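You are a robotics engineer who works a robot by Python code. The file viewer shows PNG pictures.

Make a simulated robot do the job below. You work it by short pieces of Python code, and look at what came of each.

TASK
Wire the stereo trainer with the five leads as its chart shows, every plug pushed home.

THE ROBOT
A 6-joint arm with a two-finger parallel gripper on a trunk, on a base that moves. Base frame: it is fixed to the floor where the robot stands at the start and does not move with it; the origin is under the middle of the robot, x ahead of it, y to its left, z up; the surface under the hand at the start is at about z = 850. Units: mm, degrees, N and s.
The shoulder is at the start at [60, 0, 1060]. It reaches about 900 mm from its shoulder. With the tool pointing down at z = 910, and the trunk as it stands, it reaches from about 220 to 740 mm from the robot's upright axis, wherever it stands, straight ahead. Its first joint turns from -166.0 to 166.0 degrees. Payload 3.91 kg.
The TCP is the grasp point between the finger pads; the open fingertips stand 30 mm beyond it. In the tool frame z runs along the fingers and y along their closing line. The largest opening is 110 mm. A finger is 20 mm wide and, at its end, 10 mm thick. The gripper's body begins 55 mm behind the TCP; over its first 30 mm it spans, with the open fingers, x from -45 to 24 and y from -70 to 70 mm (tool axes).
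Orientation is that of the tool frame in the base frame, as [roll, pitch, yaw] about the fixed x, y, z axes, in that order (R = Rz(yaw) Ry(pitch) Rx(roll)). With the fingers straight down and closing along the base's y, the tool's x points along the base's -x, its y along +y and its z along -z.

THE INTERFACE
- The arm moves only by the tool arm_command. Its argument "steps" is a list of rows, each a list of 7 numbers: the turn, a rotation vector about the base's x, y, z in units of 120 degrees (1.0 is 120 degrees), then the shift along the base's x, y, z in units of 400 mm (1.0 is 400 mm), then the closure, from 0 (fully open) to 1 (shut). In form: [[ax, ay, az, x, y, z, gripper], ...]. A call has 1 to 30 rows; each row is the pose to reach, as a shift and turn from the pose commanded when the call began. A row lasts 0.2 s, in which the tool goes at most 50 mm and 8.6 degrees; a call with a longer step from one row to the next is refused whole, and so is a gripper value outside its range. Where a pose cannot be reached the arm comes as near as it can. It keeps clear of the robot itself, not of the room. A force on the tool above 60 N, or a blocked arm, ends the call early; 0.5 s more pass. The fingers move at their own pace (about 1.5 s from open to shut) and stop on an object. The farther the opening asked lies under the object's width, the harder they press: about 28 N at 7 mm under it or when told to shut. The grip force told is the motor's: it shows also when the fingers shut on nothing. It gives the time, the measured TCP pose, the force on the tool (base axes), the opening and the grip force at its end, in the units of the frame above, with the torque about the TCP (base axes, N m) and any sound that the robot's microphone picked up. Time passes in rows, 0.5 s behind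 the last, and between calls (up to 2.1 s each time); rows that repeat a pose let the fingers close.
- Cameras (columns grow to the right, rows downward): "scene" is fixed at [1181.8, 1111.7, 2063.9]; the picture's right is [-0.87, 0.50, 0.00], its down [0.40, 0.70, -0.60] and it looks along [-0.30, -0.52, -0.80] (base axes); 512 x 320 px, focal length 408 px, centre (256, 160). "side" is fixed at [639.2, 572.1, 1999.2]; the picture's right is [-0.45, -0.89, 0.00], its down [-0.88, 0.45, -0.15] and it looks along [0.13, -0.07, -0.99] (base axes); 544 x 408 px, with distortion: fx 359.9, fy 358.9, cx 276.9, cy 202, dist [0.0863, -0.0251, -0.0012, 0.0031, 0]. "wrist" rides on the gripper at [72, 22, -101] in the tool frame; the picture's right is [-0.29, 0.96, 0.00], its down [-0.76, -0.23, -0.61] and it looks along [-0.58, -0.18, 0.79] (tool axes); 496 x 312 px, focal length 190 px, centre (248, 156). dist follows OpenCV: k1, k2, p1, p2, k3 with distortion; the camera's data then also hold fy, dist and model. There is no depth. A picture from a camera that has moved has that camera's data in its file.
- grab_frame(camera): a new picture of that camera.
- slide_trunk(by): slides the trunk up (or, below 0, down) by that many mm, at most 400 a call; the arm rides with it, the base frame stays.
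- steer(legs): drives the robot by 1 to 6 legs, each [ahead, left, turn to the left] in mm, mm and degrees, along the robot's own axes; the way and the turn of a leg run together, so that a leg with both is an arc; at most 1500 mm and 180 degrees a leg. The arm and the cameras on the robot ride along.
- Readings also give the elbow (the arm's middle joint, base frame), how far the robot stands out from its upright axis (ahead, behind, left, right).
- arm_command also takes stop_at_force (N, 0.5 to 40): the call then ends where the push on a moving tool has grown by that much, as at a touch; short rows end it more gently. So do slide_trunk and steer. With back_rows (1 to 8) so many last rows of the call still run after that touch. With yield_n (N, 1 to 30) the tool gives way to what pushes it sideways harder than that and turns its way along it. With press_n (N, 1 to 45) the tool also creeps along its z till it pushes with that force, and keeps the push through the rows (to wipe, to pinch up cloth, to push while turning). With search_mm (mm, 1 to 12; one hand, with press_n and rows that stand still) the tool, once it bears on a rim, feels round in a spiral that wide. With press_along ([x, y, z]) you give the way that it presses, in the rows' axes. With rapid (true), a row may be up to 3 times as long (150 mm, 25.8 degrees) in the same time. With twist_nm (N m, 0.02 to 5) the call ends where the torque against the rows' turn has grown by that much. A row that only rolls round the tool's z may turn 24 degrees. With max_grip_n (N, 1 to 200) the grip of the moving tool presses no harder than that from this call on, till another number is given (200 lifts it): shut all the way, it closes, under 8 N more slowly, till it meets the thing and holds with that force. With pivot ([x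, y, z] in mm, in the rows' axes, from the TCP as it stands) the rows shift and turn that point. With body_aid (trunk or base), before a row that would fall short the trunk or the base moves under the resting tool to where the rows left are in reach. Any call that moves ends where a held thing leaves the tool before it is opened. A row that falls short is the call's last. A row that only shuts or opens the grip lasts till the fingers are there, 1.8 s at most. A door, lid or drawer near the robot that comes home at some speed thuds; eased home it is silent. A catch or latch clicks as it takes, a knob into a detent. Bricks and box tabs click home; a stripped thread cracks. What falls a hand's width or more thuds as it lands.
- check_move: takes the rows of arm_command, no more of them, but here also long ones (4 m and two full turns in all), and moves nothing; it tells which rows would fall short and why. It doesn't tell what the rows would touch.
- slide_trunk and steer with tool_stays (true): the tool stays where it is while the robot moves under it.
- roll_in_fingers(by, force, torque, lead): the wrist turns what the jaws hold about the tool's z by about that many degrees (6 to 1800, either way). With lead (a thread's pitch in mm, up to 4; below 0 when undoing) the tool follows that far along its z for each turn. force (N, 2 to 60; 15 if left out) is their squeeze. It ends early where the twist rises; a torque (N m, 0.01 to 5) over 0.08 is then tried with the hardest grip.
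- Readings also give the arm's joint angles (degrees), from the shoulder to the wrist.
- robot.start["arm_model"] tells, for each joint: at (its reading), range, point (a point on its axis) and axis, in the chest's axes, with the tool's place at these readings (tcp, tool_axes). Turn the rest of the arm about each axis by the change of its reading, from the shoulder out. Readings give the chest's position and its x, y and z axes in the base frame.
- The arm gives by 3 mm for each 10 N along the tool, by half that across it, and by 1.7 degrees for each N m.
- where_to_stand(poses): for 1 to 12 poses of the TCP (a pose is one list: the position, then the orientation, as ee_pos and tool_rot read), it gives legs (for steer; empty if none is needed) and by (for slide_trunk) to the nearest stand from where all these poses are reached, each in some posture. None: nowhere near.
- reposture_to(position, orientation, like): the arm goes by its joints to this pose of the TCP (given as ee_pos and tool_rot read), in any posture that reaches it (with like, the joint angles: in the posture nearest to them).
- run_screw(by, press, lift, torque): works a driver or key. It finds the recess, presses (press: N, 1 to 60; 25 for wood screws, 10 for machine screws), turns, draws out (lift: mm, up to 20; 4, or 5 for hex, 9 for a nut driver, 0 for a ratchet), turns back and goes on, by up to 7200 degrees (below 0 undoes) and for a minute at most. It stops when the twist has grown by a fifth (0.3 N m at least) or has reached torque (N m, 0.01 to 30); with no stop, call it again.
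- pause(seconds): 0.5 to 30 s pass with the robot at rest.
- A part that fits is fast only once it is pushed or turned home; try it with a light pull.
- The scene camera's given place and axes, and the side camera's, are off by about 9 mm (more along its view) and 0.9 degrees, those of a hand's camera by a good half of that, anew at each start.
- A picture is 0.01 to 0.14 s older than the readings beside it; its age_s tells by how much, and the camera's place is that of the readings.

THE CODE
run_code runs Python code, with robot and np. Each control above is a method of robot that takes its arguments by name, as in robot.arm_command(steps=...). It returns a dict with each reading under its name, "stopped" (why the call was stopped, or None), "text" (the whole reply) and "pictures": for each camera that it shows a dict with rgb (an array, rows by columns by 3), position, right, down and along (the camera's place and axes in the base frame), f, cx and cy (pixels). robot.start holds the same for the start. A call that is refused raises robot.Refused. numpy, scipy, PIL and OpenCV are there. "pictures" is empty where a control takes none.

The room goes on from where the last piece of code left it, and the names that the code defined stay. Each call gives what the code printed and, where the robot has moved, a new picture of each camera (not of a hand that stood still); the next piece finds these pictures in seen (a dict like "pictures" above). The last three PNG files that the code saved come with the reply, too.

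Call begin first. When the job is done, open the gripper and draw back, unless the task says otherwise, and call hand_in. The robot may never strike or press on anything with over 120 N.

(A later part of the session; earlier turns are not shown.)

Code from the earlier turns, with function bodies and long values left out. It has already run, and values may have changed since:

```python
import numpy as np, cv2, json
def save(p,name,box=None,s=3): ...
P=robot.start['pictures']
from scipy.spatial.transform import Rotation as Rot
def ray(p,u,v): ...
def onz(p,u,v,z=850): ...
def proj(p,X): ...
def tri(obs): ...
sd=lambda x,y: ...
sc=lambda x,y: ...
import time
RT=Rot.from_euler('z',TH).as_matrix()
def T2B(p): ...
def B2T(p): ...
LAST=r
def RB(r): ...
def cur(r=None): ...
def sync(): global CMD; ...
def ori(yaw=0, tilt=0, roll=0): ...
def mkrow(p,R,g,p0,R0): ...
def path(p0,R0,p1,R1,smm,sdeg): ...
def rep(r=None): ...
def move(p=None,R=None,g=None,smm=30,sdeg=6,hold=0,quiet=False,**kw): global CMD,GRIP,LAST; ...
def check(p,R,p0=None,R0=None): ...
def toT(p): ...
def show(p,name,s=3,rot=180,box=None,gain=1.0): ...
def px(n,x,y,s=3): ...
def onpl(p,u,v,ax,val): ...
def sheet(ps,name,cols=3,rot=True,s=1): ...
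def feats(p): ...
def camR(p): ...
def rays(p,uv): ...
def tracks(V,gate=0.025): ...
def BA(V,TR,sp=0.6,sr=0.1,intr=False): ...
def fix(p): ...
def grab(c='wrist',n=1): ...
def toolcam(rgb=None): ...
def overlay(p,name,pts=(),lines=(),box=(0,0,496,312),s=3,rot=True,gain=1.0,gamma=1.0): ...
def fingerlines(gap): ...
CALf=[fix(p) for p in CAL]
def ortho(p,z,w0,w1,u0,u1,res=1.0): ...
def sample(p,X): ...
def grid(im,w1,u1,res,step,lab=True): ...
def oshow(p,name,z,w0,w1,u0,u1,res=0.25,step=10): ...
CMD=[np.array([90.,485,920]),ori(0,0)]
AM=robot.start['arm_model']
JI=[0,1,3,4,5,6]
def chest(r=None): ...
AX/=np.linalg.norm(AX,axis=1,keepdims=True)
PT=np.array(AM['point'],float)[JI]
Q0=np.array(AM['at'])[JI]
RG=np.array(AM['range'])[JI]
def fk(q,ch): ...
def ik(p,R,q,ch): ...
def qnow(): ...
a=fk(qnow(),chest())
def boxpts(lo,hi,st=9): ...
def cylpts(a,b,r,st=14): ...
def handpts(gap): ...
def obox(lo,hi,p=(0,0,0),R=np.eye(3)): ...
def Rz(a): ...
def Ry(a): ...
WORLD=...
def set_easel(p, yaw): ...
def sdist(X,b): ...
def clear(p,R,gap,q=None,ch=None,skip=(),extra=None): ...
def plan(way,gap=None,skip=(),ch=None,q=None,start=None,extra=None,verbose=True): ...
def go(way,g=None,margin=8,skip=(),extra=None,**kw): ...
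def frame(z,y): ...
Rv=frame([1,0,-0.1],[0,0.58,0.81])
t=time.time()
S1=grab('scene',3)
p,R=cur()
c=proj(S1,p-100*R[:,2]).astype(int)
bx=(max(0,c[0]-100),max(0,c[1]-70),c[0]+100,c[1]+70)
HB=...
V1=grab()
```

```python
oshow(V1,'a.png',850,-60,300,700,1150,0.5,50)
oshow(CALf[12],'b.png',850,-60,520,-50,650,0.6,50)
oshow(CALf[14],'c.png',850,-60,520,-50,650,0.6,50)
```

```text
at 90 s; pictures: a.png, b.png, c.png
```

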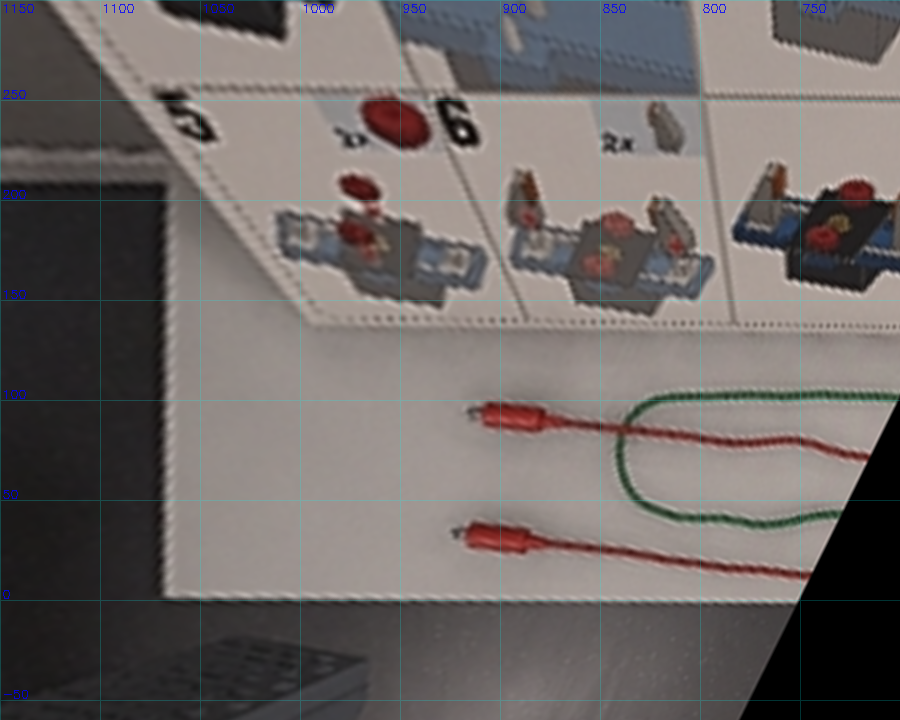

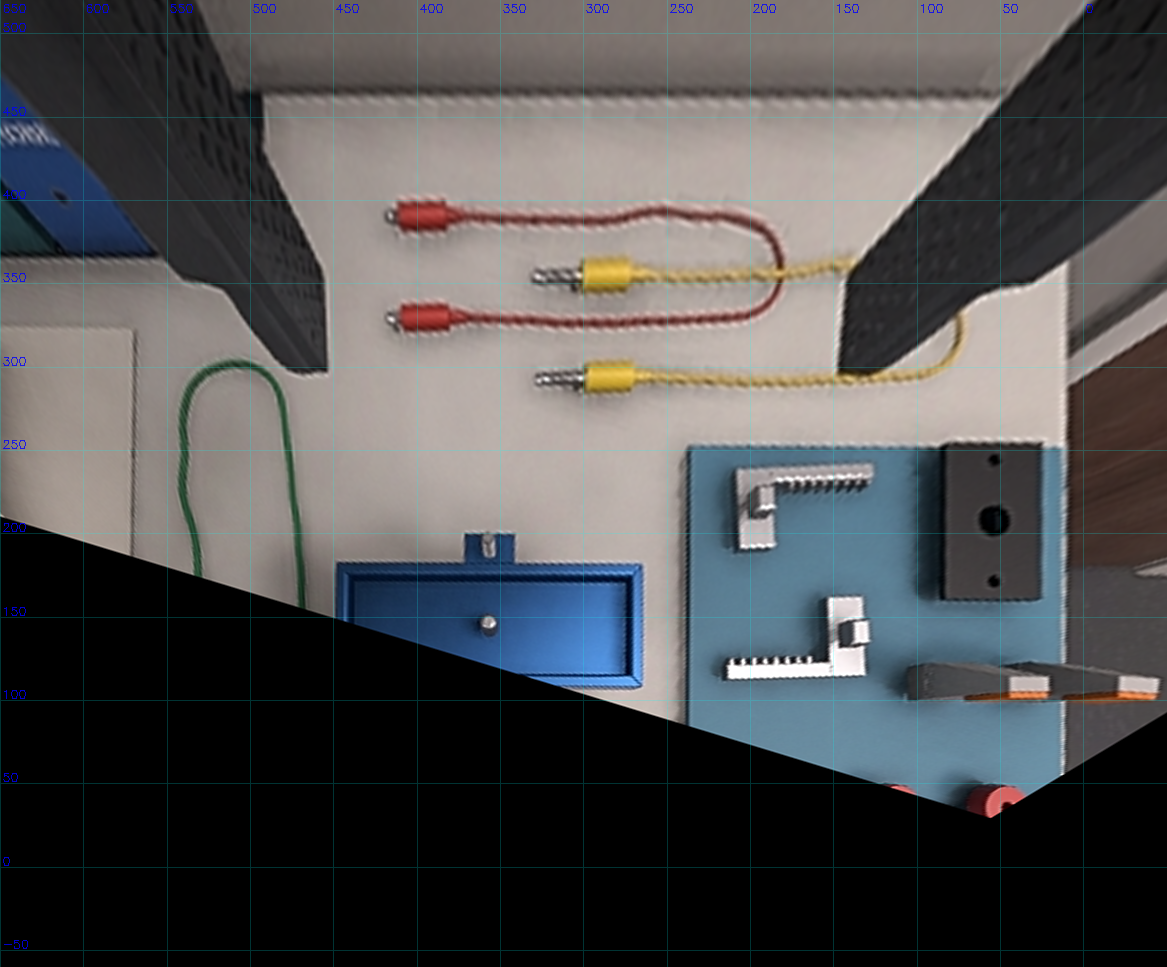

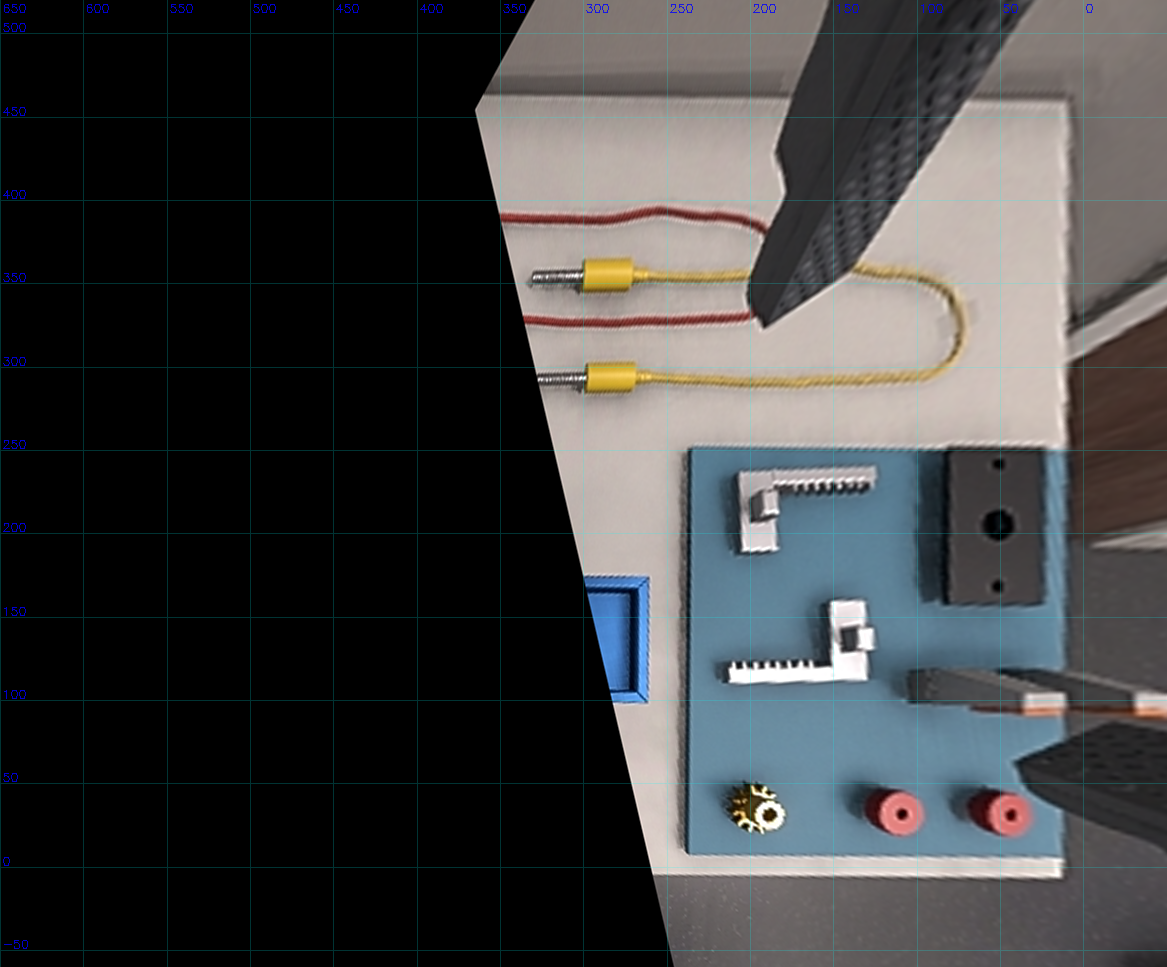

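```python
WORLD['table']=obox([-5,10,0],[466,1068,850]); WORLD['wall']=obox([470,-2000,0],[600,3000,3000]); WORLD['housing']=obox([85,275,850],[198,440,935]); WORLD['mat']=obox([7,10,850],[252,238,880]); WORLD['stand']=obox([95,20,850],[125,110,950])
EAS=('eboard','efoot','eg0','eg1','eh0','eh1')
def egrip(p,yaw,side,a,depth=15,along=0):
    R=Rz(yaw); up=R@[0.5,0,0.866]; n=R@[-0.866,0,0.5]; e=R@[0,1,0]
    top=np.array([p[0],p[1],850.])+R@[150,along,265]
    z=-(np.cos(np.radians(a))*up+np.sin(np.radians(a))*e)
    Rt=frame(z,n); 
    if Rt[:,0]@e*side<0: Rt=frame(z,-n)
    return top-up*depth,Rt
def mkch(w,u,z=1150,h=0): return (np.array([w,u,z],float),Rz(h))
def solve(p,R,ch,n=12):
    out=[]
    d=ch[1].T@(p-205*R[:,2]-ch[0]); q1=-np.degrees(np.arctan2(d[1],d[0]-60))
    for q4,q5,q6 in [(0,60,0),(0,60,120),(0,60,-120),(90,60,-90),(-90,60,90),(90,60,90),(-90,60,-90),(60,-50,0),(-60,-50,0)][:n]:
        q,e=ik(p,R,[q1,35,70,q4,q5,q6],ch); q=(q+180)%360-180
        if e<1 and not any(np.abs(q-o).max()<2 for o in out): out.append(q)
    return [(round(float(np.minimum(q-RG[:,0],RG[:,1]-q).min())),q.round()) for q in out]
for ub in (700,850,1000):
  for a in (-25,0,25):
    ch=mkch(-320,ub); s=''
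    for p,yaw in(((135.5,781.5),-0.6),((145,935),90)):
        P_,R_=egrip(p,yaw,1,a)
        so=sorted(solve(P_,R_,ch,3),key=lambda a:-a[0]); s+=str(so[:1])
    print(ub,a,s)
```

```text
700 -25 [(7, array([  1.,  61.,  39.,  26., 108.,  99.]))][(-17, array([-44.,  75.,  12.,  -3., 132.,  49.]))]
700 0 [(0, array([ -7.,  64.,  31.,   4., 115.,  98.]))][(10, array([-50.,  60.,  38., -19., 105.,  49.]))]
700 25 [(-3, array([-15.,  66.,  29., -19., 118.,  94.]))][(33, array([-56.,  51.,  59., -38.,  82.,  58.]))]
850 -25 [(-2, array([ 14.,  65.,  31.,  20., 117.,  87.]))][(5, array([-33.,  54.,  54.,  -9., 110.,  40.]))]
850 0 [(0, array([  6.,  64.,  31.,  -3., 115.,  84.]))][(28, array([-39.,  43.,  70., -23.,  87.,  44.]))]
850 25 [(6, array([ -1.,  62.,  38., -25., 109.,  83.]))][(48, array([-45.,  35.,  87., -42.,  67.,  59.]))]
1000 -25 [][(16, array([-19.,  44.,  72., -17.,  99.,  29.]))]
1000 0 [(-8, array([ 19.,  73.,  12., -11., 123.,  68.]))][(40, array([-24.,  32.,  88., -28.,  75.,  35.]))]
1000 25 [(10, array([ 12.,  65.,  32., -32., 105.,  69.]))][(47, array([-28.,  24., 105., -49.,  52.,  53.]))]
at 90 s; pictures: none, as the robot has not moved
```

```python
def base(r=None):
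    r=r or LAST; x,y,h=r['robot x, y, heading']; p=B2T([x,y,0]); return np.array([p[0],p[1],h+35])
def drive(w,u,h=0,**kw):
    global LAST
    b=base(); d=Rz(-b[2])@[w-b[0],u-b[1],0]; legs=[]
    if np.hypot(*d[:2])>2: legs.append([float(d[0]),float(d[1]),0])
    if abs(h-b[2])>1.5: legs.append([0,0,float(h-b[2])])
    if legs: LAST=robot.steer(legs=legs,**kw); sync()
    print('base',base(),LAST['stopped']); rep()
def trunk(by,**kw):
    global LAST
    LAST=robot.slide_trunk(by=by,**kw); sync(); rep()
go([([0,560,1200],ori(80,0))])
trunk(88)
drive(-322,950)
for a in (25,30,35):
    P_,R_=egrip((135.5,781.5),-0.6,1,a,depth=3); print(a,solve(P_,R_,chest(),3))
    print(sorted([(round(d),k) for k,d in clear(P_,R_,40).items()])[:5])
```

```text
plan: clear [('fingers', 'eboard', 136), ('fingers', 'eh0', 169), ('body', 'eboard', 181)] limit 14 err 0.0 q [-13.    6.8  81.6   0.   91.6 -66.8]
t 92.7 p [  -1.   562.  1199.4] z [-0.001, 0.002, -1.0] y [-0.985, 0.172, 0.002] F [-0.1 -0.6 -0.6] gap 110.0 0.0 q [-12.9, 6.6, 0.0, 81.6, 0.2, 91.8, -67.0] stop None {}
t 94.3 p [  -0.8  562.2 1287.8] z [-0.001, 0.002, -1.0] y [-0.985, 0.172, 0.002] F [-0.7 -0.5 -0.4] gap 110.0 0.0 q [-12.9, 6.7, 0.0, 81.4, 0.2, 91.9, -67.0] stop None {}
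base [-318.1  943.3    0.3] None
t 97.2 p [  78.6 1025.8 1288.6] z [-0.001, 0.002, -1.0] y [-0.985, 0.172, 0.002] F [0.4 0.3 0. ] gap 110.0 0.1 q [-12.8, 6.6, 0.0, 81.5, 0.2, 91.9, -67.0] stop None {}
25 [(6, array([  7.,  64.,  32., -30., 109.,  73.]))]
[(13, ('fingers', 'eboard')), (35, ('body', 'eboard')), (38, ('cam', 'eboard')), (38, ('wrist', 'chart')), (55, ('body', 'chart'))]
30 [(9, array([  6.,  63.,  35., -34., 106.,  74.]))]
[(13, ('fingers', 'eboard')), (28, ('cam', 'eboard')), (31, ('body', 'eboard')), (41, ('wrist', 'chart')), (55, ('body', 'chart'))]
35 [(11, array([  5.,  62.,  38., -38., 104.,  75.]))]
[(13, ('fingers', 'eboard')), (18, ('cam', 'eboard')), (26, ('body', 'eboard')), (45, ('wrist', 'chart')), (52, ('wrist', 'eboard'))]
at 97 s; pictures: scene, wrist, side
```

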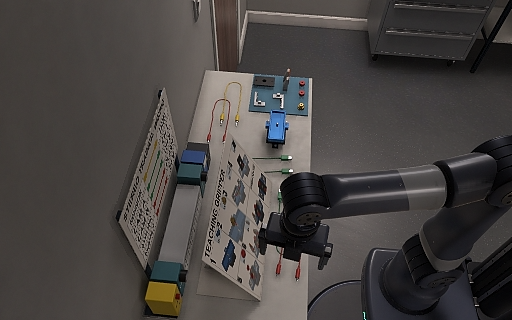

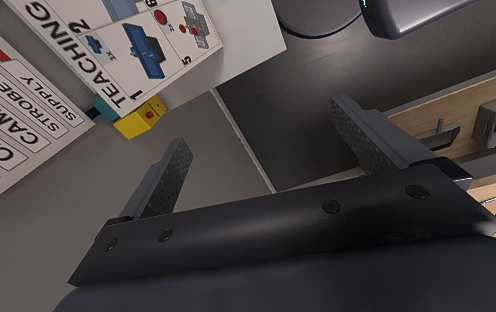

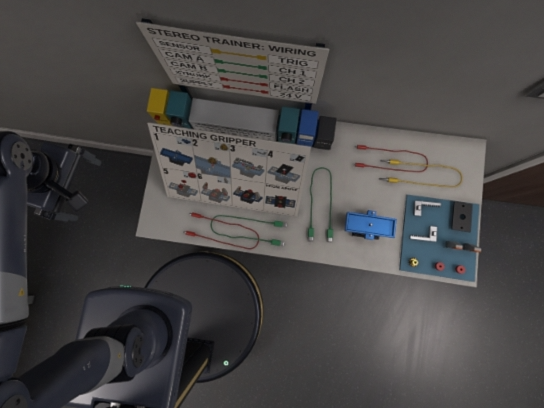

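```python
PG,RG_=egrip((135.5,781.5),-0.6,1,32,depth=5)
way=[([60,1000,1270],ori(0,0)),([100,1000,1230],ori(-80,10)),([200,1040,1180],ori(-90,25)),(PG+[3,270,0],RG_)]
plan(way+[(PG,RG_)],gap=60,verbose=2)
move(g=0.45,hold=3)
go(way)
V=grab(); 
overlay(V,'a.png',lines=[[np.array([135.5,781.5,850])+Rz(-0.6)@v for v in ([0,-211,0],[150,-211,265],[150,211,265],[0,211,0],[190,211,0])]])
```

```text
q [-9.2  3.2 88.  -0.  88.8  9.3]
   q [-13.8  10.6  87.7 -10.1  82.4  95.3]
   q [-21.2  33.1  69.5 -23.2  87.2 114.4]
   q [-18.2  70.7  20.  -26.1 124.3  92.1]
   q [  5.5  62.2  36.8 -35.7 105.   74.4]
plan: clear [('fore', 'chart', 21), ('wj', 'chart', 21), ('fingers', 'eboard', 22)] limit -9 err 0.3 q [  5.5  62.2  36.8 -35.7 105.   74.4]
t 98.8 p [  78.7 1026.3 1288.4] z [-0.002, 0.0, -1.0] y [-0.985, 0.172, 0.002] F [-0.9  0.   0.5] gap 60.9 0.2 q [-12.9, 6.7, 0.0, 81.5, 0.1, 91.9, -67.0] stop None {'mean force': [0.3, -0.24, -0.12]}
plan: clear [('fingers', 'eboard', 32), ('wj', 'wall', 39), ('fore', 'wall', 41)] limit -9 err 0.1 q [-18.2  70.7  20.  -26.1 124.3  92.1]
Traceback (most recent call last):
  File "code24", line 6, in <module>
    go(way)
    ~~^^^^^
  File "code19", line 90, in go
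    if d<margin or lim<1 or err>2: raise RuntimeError('path refused by my own check')
                                   ^^^^^^^^^^^^^^^^^^^^^^^^^^^^^^^^^^^^^^^^^^^^^^^^^^
RuntimeError: path refused by my own check
at 99 s; pictures: scene, wrist, side
```

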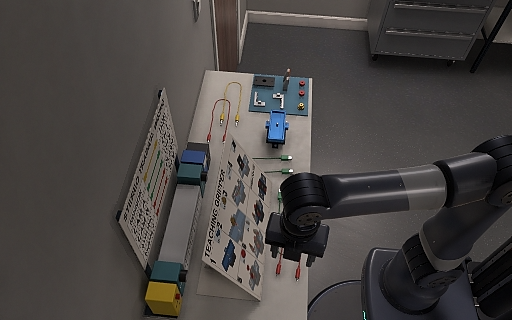

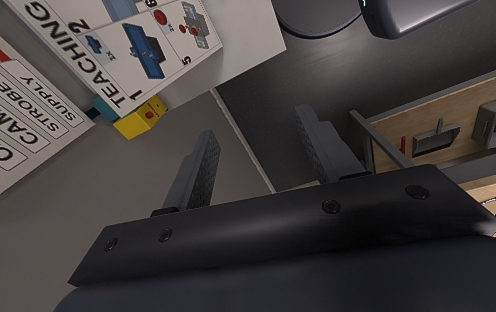

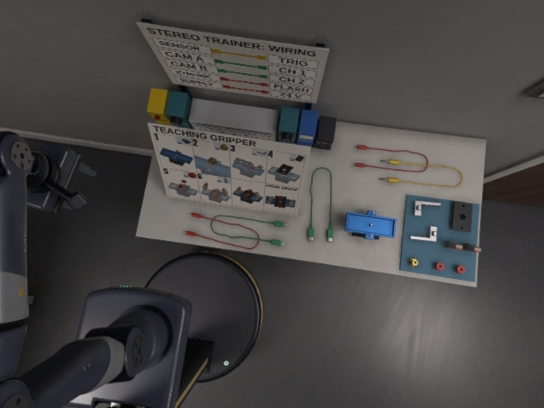

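```python
Rm=Ry(12)@ori(-90.6,32)
way=[([60,1000,1270],ori(0,0)),([100,900,1230],ori(-80,10)),(PG+[-20,0,60],ori(-90,32)),(PG+[0,0,45],Ry(5)@ori(-90,32)),(PG+[2,0,3],Rm),(PG,RG_)]
plan(way,gap=70,verbose=2)
move(g=0.36,hold=2,quiet=True)
go(way)
V=grab(); 
overlay(V,'a.png',lines=[[np.array([135.5,781.5,850])+Rz(-0.6)@v for v in ([0,-211,0],[150,-211,265],[150,211,265],[0,211,0],[190,211,0])]])
```

```text
q [-9.2  3.2 88.   0.  88.8  9.3]
   q [  2.1   9.   89.5 -10.   79.5  79.6]
   q [  6.5  39.1  63.7 -32.9  75.8  91.5]
   q [  6.1  45.5  55.6 -32.7  81.6  88.2]
   q [  5.8  51.9  52.3 -33.2  85.4  87. ]
   q [  5.5  62.2  36.7 -35.7 105.   74.4]
plan: clear [('fore', 'chart', 22), ('cam', 'eboard', 22), ('fingers', 'eboard', 23)] limit 10 err 0.2 q [  5.5  62.2  36.7 -35.7 105.   74.4]
plan: clear [('fore', 'chart', 22), ('cam', 'eboard', 22), ('fingers', 'eboard', 23)] limit 10 err 0.2 q [  5.5  62.2  36.8 -35.7 105.   74.4]
t 112.3 p [ 284.8  781.5 1109.8] z [-0.43, -0.524, -0.736] y [0.866, -0.008, -0.5] F [-0.5  0.3 -0.3] gap 70.0 0.1 q [5.4, 62.0, 0.0, 37.2, -35.5, 104.8, 74.6] stop None {}
at 112 s; pictures: scene, wrist, side, a.png
```

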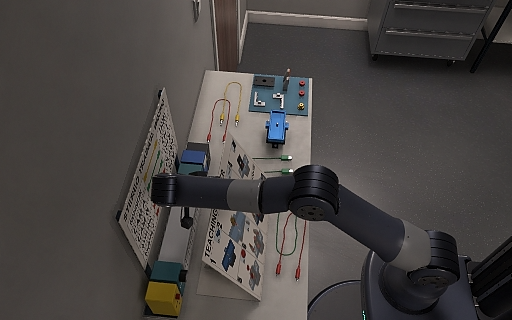

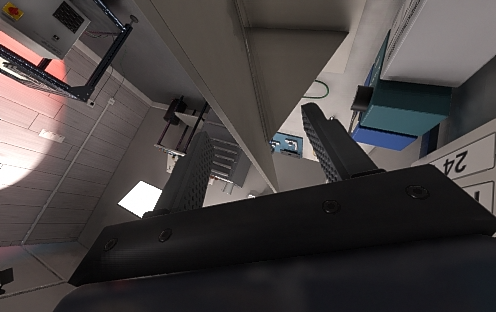

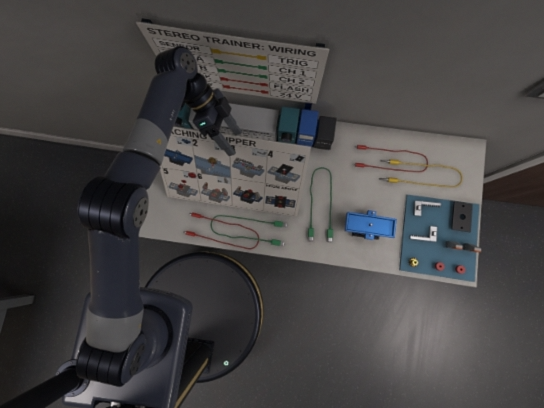

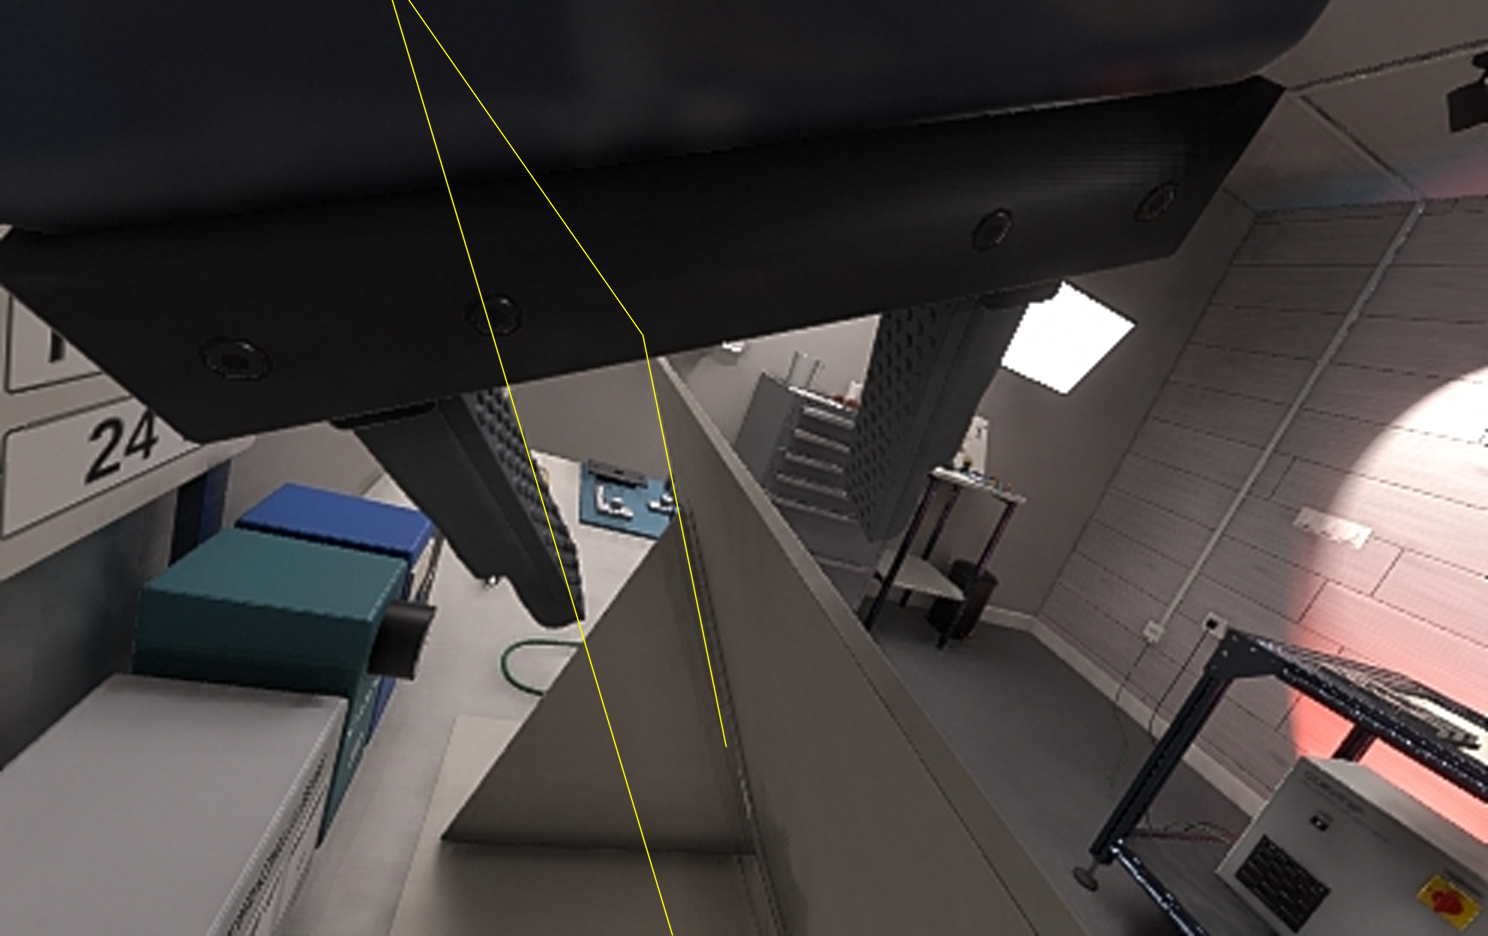

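```python
Sd=toT(seen['side'])
for z in (900,985): print([onz(Sd,*a,z) for a in ((87,293),(187,300),(180,400),(135,286))])
move(g=1.0,hold=7)
def easelpts(p,yaw):
    R=Rz(yaw); p=np.array([p[0],p[1],850.])
    return p+np.vstack([boxpts([0,-211,0],[5,211,307],20)@Ry(30).T,boxpts([0,-211,0],[190,211,2],20)])@R.T
EX=(easelpts((135.5,781.5),-0.6)-CMD[0])@CMD[1]
EOFF=(CMD[1].T@(np.array([135.5,781.5,850])-CMD[0]),CMD[1].T@Rz(-0.6))
def epose(w,u,dz,yaw):
    R=Rz(yaw)@EOFF[1].T; return np.array([w,u,850.+dz])-R@EOFF[0],R
def set_chest():
    c=chest(); WORLD['chest']=obox([-150,-160,-260],[190,160,-150],*c); WORLD['shoulder']=obox([-20,-85,-150],[145,85,80],*c)
set_chest()
SELF=(('upper','chest'),('upper','shoulder'),('fore','shoulder'))
way=[epose(130,781.5,20,-0.6),epose(80,781.5,45,-0.6),epose(50,830,150,0),epose(100,880,160,45),epose(170,920,150,90),epose(135,938,120,90),epose(135,938,25,90)]
for i in range(len(way)):
    plan(way[i:i+1],skip=EAS+SELF+(('held','table'),),extra=EX,start=way[i-1] if i else None,q=q if i else None); q=plan(way[:i+1],verbose=False)[3]
```

```text
[array([-181.8, 1145.3,  900. ]), array([-163.9,  855.5,  900. ]), array([-429.6,  824. ,  900. ]), array([-144.6, 1013.5,  900. ])]
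[array([-168., 1104.,  985.]), array([-151.4,  836.6,  985. ]), array([-396.6,  807.5,  985. ]), array([-133.7,  982.4,  985. ])]
t 114.8 p [ 284.4  781.5 1109.5] z [-0.431, -0.526, -0.733] y [0.866, -0.011, -0.5] F [-1.2 -0.4  3.3] gap 2.6 28.5 q [5.4, 62.2, 0.0, 36.8, -35.6, 105.1, 74.5] stop None {'mean force': [-0.57, 0.2, 1.2]}
plan: clear [('fore', 'chart', 25), ('wj', 'chart', 30), ('held', 'ctrl', 38)] limit 9 err 0.1 q [  5.5  59.9  37.8 -35.9 106.   73.7]
plan: clear [('fore', 'chart', 40), ('wj', 'chart', 45), ('held', 'ctrl', 53)] limit 10 err 0.0 q [  5.9  49.4  52.8 -35.4 102.   76. ]
plan: clear [('held', 'lensB', 80), ('held', 'lensA', 81), ('fore', 'chart', 85)] limit 1 err 0.2 q [  0.9  39.7  51.3 -35.9 113.7  72.9]
plan: clear [('held', 'left', 43), ('held', 'lensA', 46), ('held', 'ctrl', 48)] limit 3 err 0.3 q [-21.3  29.   66.1 -41.3  96.4  57.1]
plan: clear [('held', 'left', 17), ('held', 'lensA', 25), ('held', 'ctrl', 38)] limit 22 err 0.3 q [-32.8  14.1  87.5 -43.6  69.   36.9]
plan: clear [('held', 'lensA', -2), ('held', 'left', 2), ('held', 'ctrl', 17)] limit 46 err 0.2 q [-38.1  13.   94.2 -45.3  68.6  45.1]
plan: clear [('held', 'lensA', -2), ('held', 'ctrl', 16), ('held', 'left', 18)] limit 48 err 0.3 q [-38.1  21.  102.8 -51.7  57.5  59.1]
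at 115 s; pictures: scene, wrist, side
```

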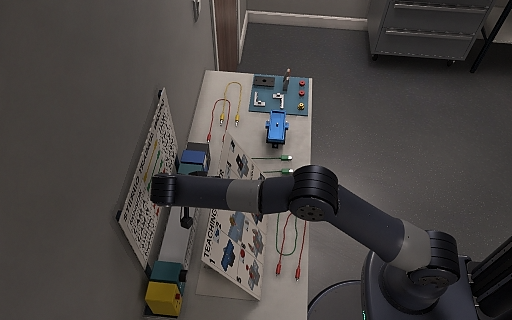

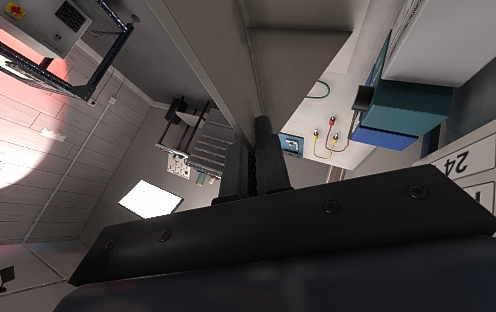

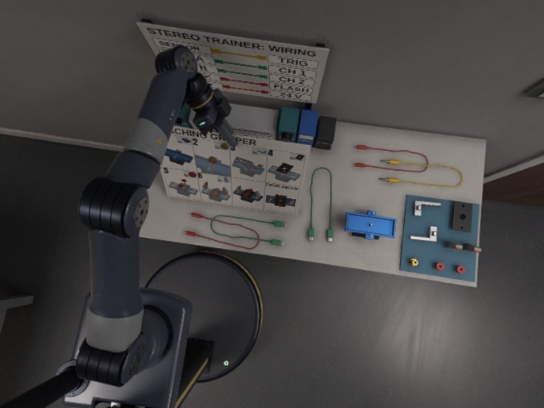

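```python
SK=EAS+SELF+(('held','table'),)
V0=grab()
go([epose(130,781.5,20,-0.6),epose(80,781.5,45,-0.6)],skip=SK,extra=EX,smm=12,sdeg=3,hold=2)
V=grab(); sheet([V0,V],'a.png',2,s=1.5)
way=[epose(50,820,100,10),epose(75,870,140,45),epose(125,920,140,90),epose(118,938,110,90),epose(118,938,25,90)]
for i in range(len(way)):
    plan(way[i:i+1],skip=SK,extra=EX,start=way[i-1] if i else None,q=q if i else None); q=plan(way[:i+1],verbose=False)[3]
```

```text
plan: clear [('fore', 'chart', 25), ('wj', 'chart', 30), ('held', 'ctrl', 38)] limit 9 err 0.1 q [  5.9  49.4  52.8 -35.4 102.   76. ]
t 117.5 p [ 229.6  780.4 1155.5] z [-0.427, -0.524, -0.737] y [0.868, -0.009, -0.497] F [ 0.4  0.3 -2.4] gap 2.6 27.9 q [6.0, 49.5, 0.0, 52.6, -35.3, 102.0, 76.0] stop None {'mean force': [-0.18, 0.35, -2.6]}
plan: clear [('held', 'lensB', 66), ('held', 'strobe', 86), ('held', 'lensA', 88)] limit 13 err 0.3 q [ -2.2  37.6  63.3 -36.5 101.7  73.2]
plan: clear [('held', 'ctrl', 27), ('held', 'lensB', 50), ('held', 'lensA', 55)] limit 14 err 0.3 q [-21.3  25.5  74.5 -41.1  92.6  60.4]
plan: clear [('held', 'left', 9), ('held', 'lensA', 15), ('held', 'ctrl', 30)] limit 25 err 0.3 q [-36.8   9.   95.1 -44.5  69.9  41.8]
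plan: clear [('held', 'lensA', 11), ('held', 'left', 30), ('held', 'ctrl', 32)] limit 46 err 0.2 q [-39.9  11.6  97.6 -45.8  68.3  47.9]
plan: clear [('held', 'lensA', 15), ('held', 'ctrl', 33), ('held', 'left', 35)] limit 47 err 0.0 q [-39.8  19.3 105.3 -51.6  58.2  60.7]
at 118 s; pictures: scene, wrist, side, a.png
```

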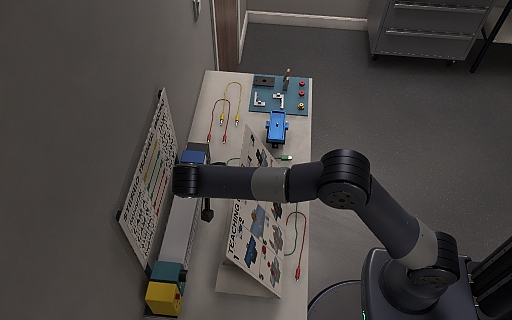

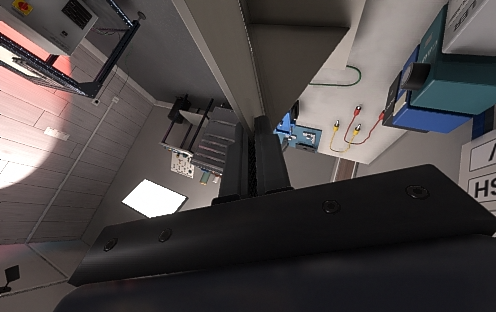

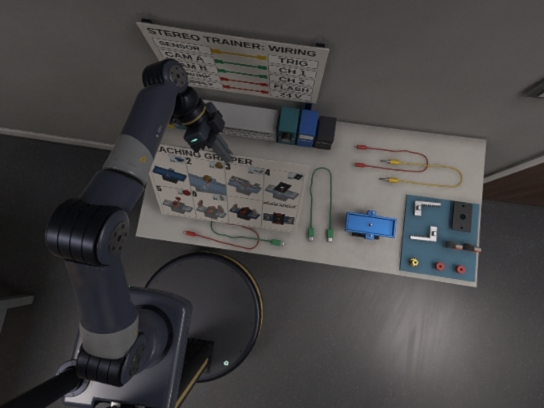

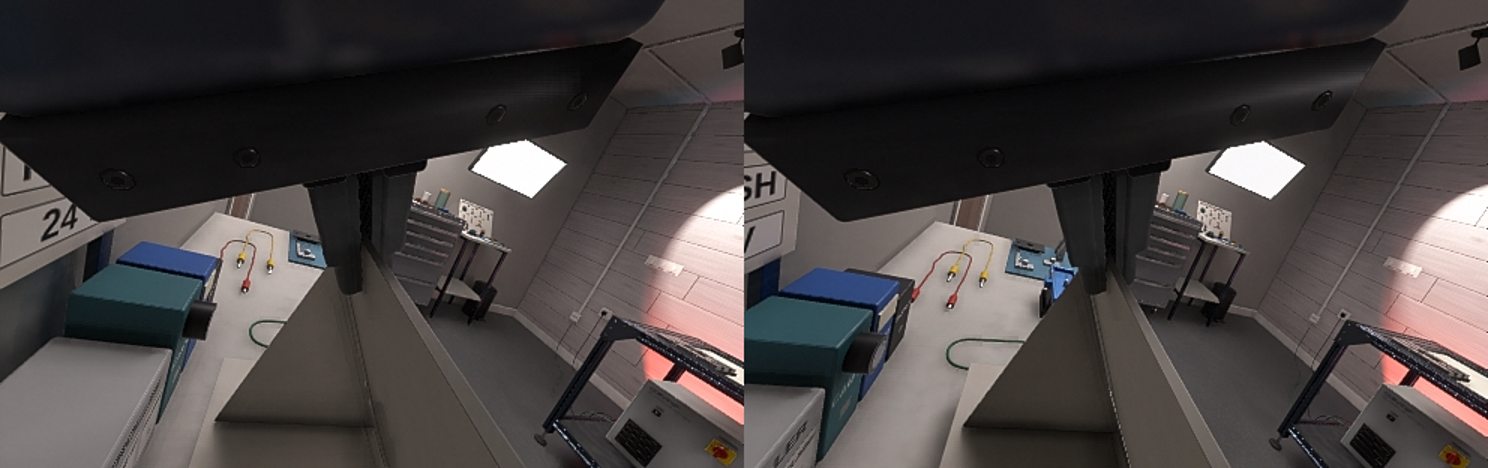

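```python
way=[epose(50,820,100,10),epose(65,870,160,45),epose(110,920,165,90),epose(115,940,110,90),epose(115,940,30,90)]
go(way,skip=SK,extra=EX,smm=14,sdeg=3,hold=1)
V=grab(); show(V,'a.png')
```

```text
plan: clear [('held', 'lensA', 18), ('held', 'chest', 23), ('held', 'left', 32)] limit 13 err 0.3 q [-40.4  18.6 105.1 -51.   59.1  60.3]
t 129.9 p [ 116.9 1087.9 1139.5] z [0.53, -0.424, -0.734] y [0.003, 0.867, -0.499] F [ 0.3 -0.5 -3.3] gap 2.6 27.5 q [-40.1, 18.6, 0.0, 105.1, -51.1, 58.7, 60.3] stop None {}
at 130 s; pictures: scene, wrist, side, a.png
```

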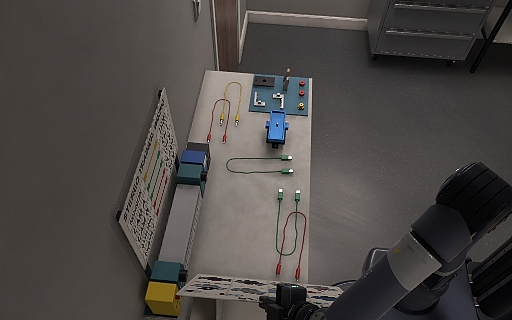

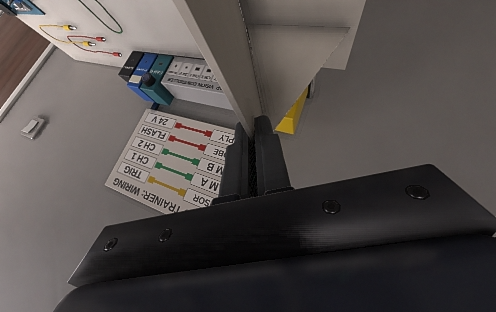

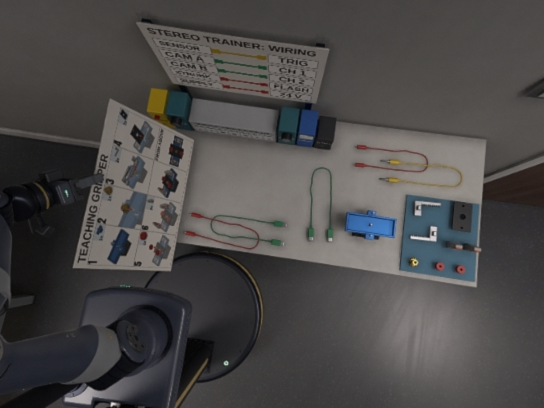

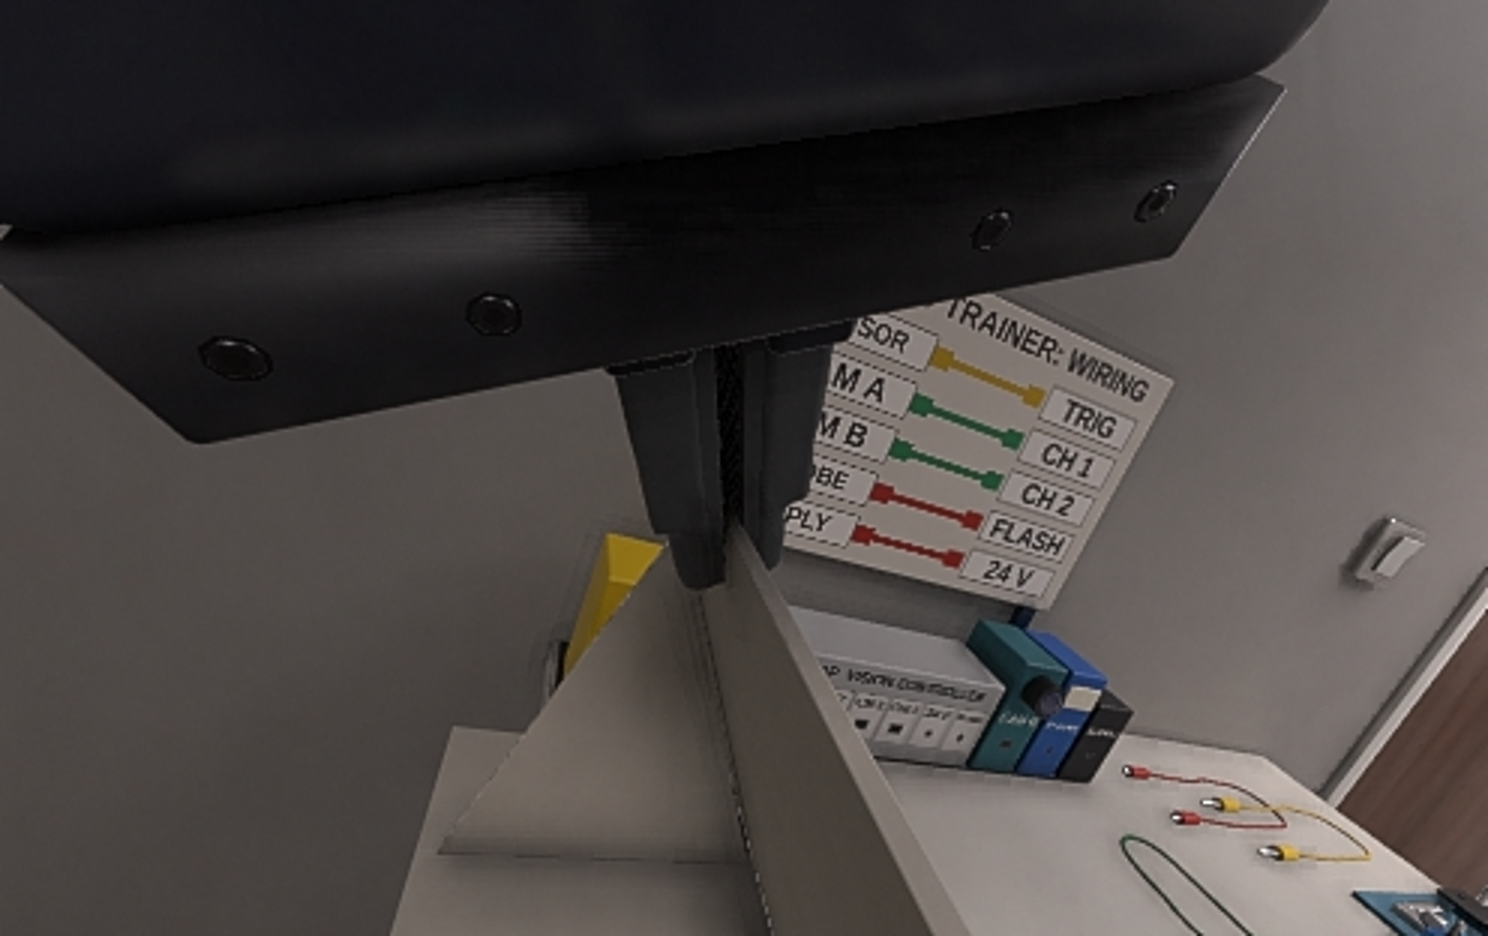

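```python
move(*epose(115,933,12,90),smm=6)
move(*epose(115,933,-3,90),smm=1.5,stop_at_force=4)
r=robot.pause(seconds=1); print(r['text']); print(epose(115,933,0,90)[0])
V=grab(); show(V,'a.png')
```

```text
t 131.0 p [ 116.9 1080.5 1122.6] z [0.528, -0.423, -0.736] y [-0.002, 0.867, -0.499] F [ 0.3 -0.2 -1.9] gap 2.6 28.0 q [-39.2, 20.1, 0.0, 106.9, -52.8, 56.3, 62.6] stop None {}
STOPPED stopped in row 3: the force on the tool changed by as much as was asked; the commanded pose now lies on the row's line, as far along as the tool got
t 132.2 p [ 117.  1081.7 1122.1] z [0.528, -0.424, -0.736] y [-0.001, 0.866, -0.5] F [-1.2 -0.4 -1.5] gap 2.6 27.6 q [-39.3, 20.2, 0.0, 107.0, -52.9, 56.3, 62.8] stop stopped in row 3: the force on the tool changed by as much as was asked; the commanded pose now lies on the row's line, as far along as the tool got {}
time_s: 133.2
ee_pos: [1007.4, 888.9, 1122.1]
tool_rot: [-145.8, 27.2, 162.3]
force: [0.2, 0.5, -1.5]
mean force: [-0.01, 0.23, -1.85]
torque: [0.1, 0.03, -0.04]
finger_gap: 2.6
finger_force: 28.2
joint angles: [-39.2, 20.2, 0.0, 107.0, -52.9, 56.3, 62.8]
elbow: [718.3, 1002.8, 1497.7]
trunk travel left (down, up): [-588.0, 2.0]
robot x, y, heading: [571.4, 1025.1, -34.7]
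stands out: [462.0, 296.0, 296.0, 296.0]
chest position: [573.3, 1030.3, 1148.7]
chest axes: [[0.8199, -0.5725, -0.0004], [0.5725, 0.8199, -0.0009], [0.0008, 0.0005, 1.0]]
[ 115.  1080.5 1110.7]
at 133 s; pictures: scene, wrist, side, a.png
```

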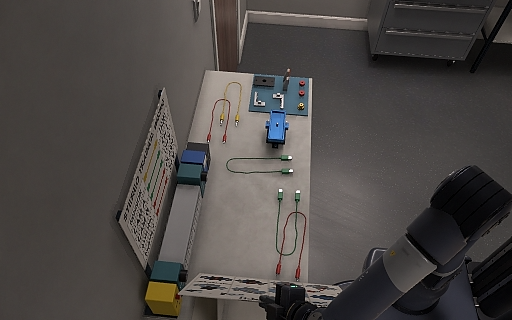

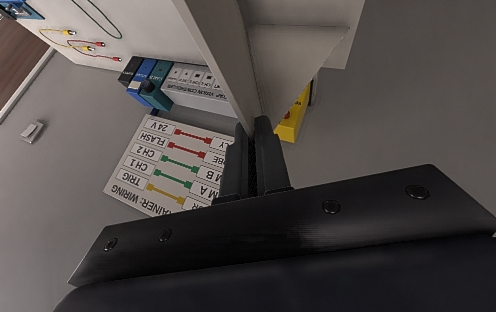

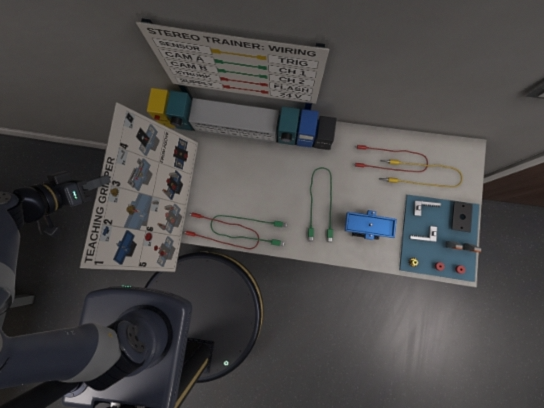

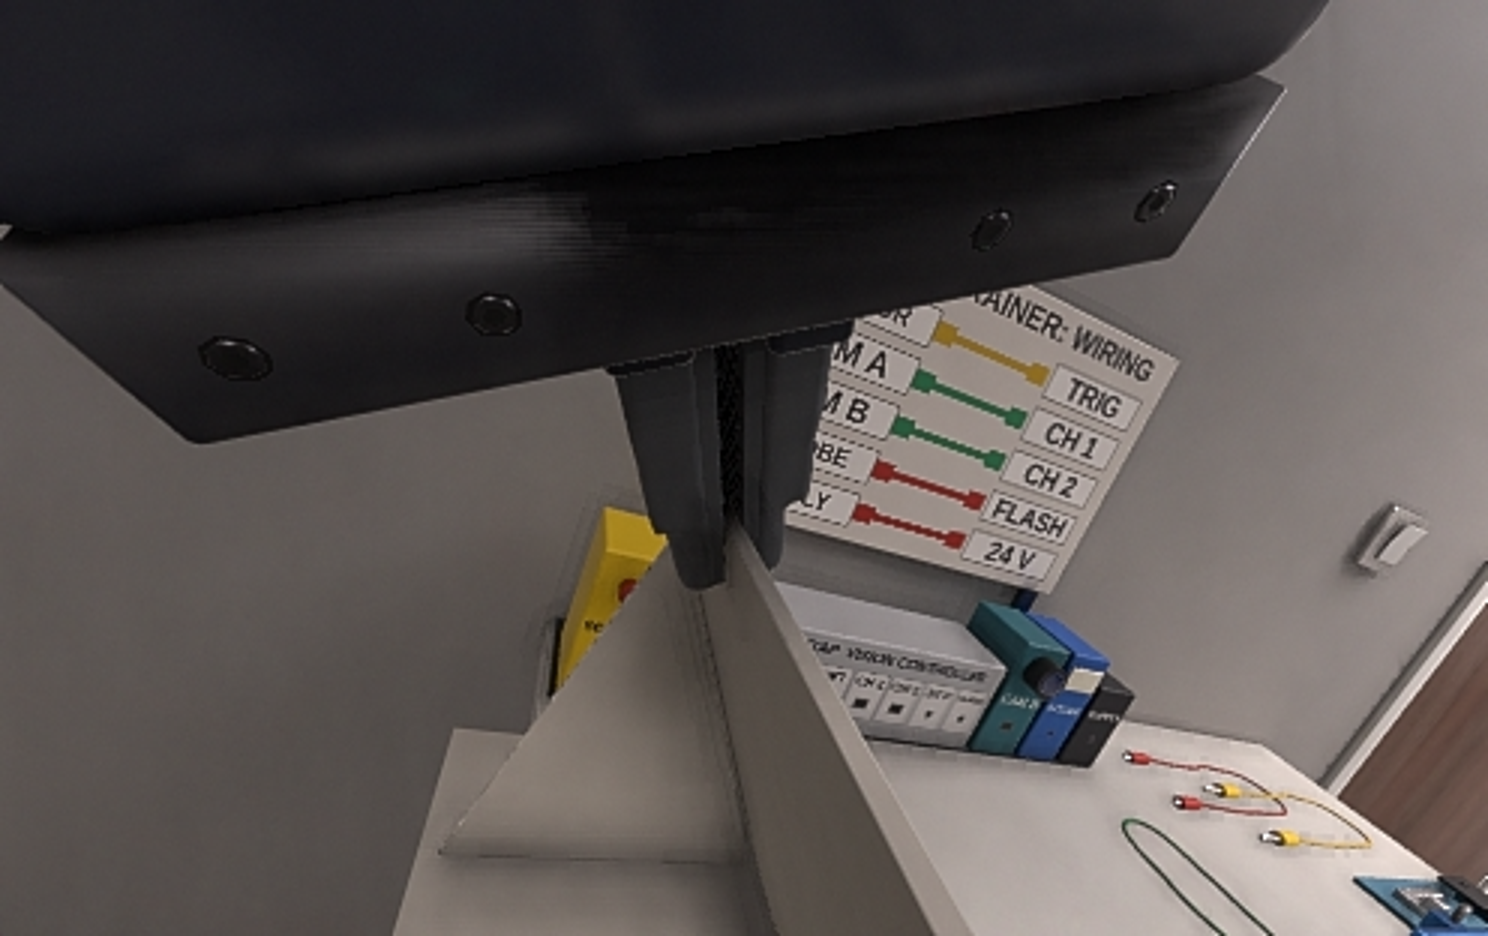

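```python
def mf(s=1.0):
    r=robot.pause(seconds=s); return RT.T@np.array(r['mean force']),RT.T@np.array(r['torque'])
for i in range(7):
    move(CMD[0]+[0,0,-2],quiet=True,hold=1); f,tq=mf(); print(cur()[0],f,np.round(tq,2).tolist())
    if f[2]>1.0: break
V=grab(); show(V,'a.png')
```

```text
[ 116.2 1081.7 1121.3] [ 1.4 -0.6  4.2] [-0.03, 0.14, 0.06]
at 135 s; pictures: scene, wrist, side, a.png
```

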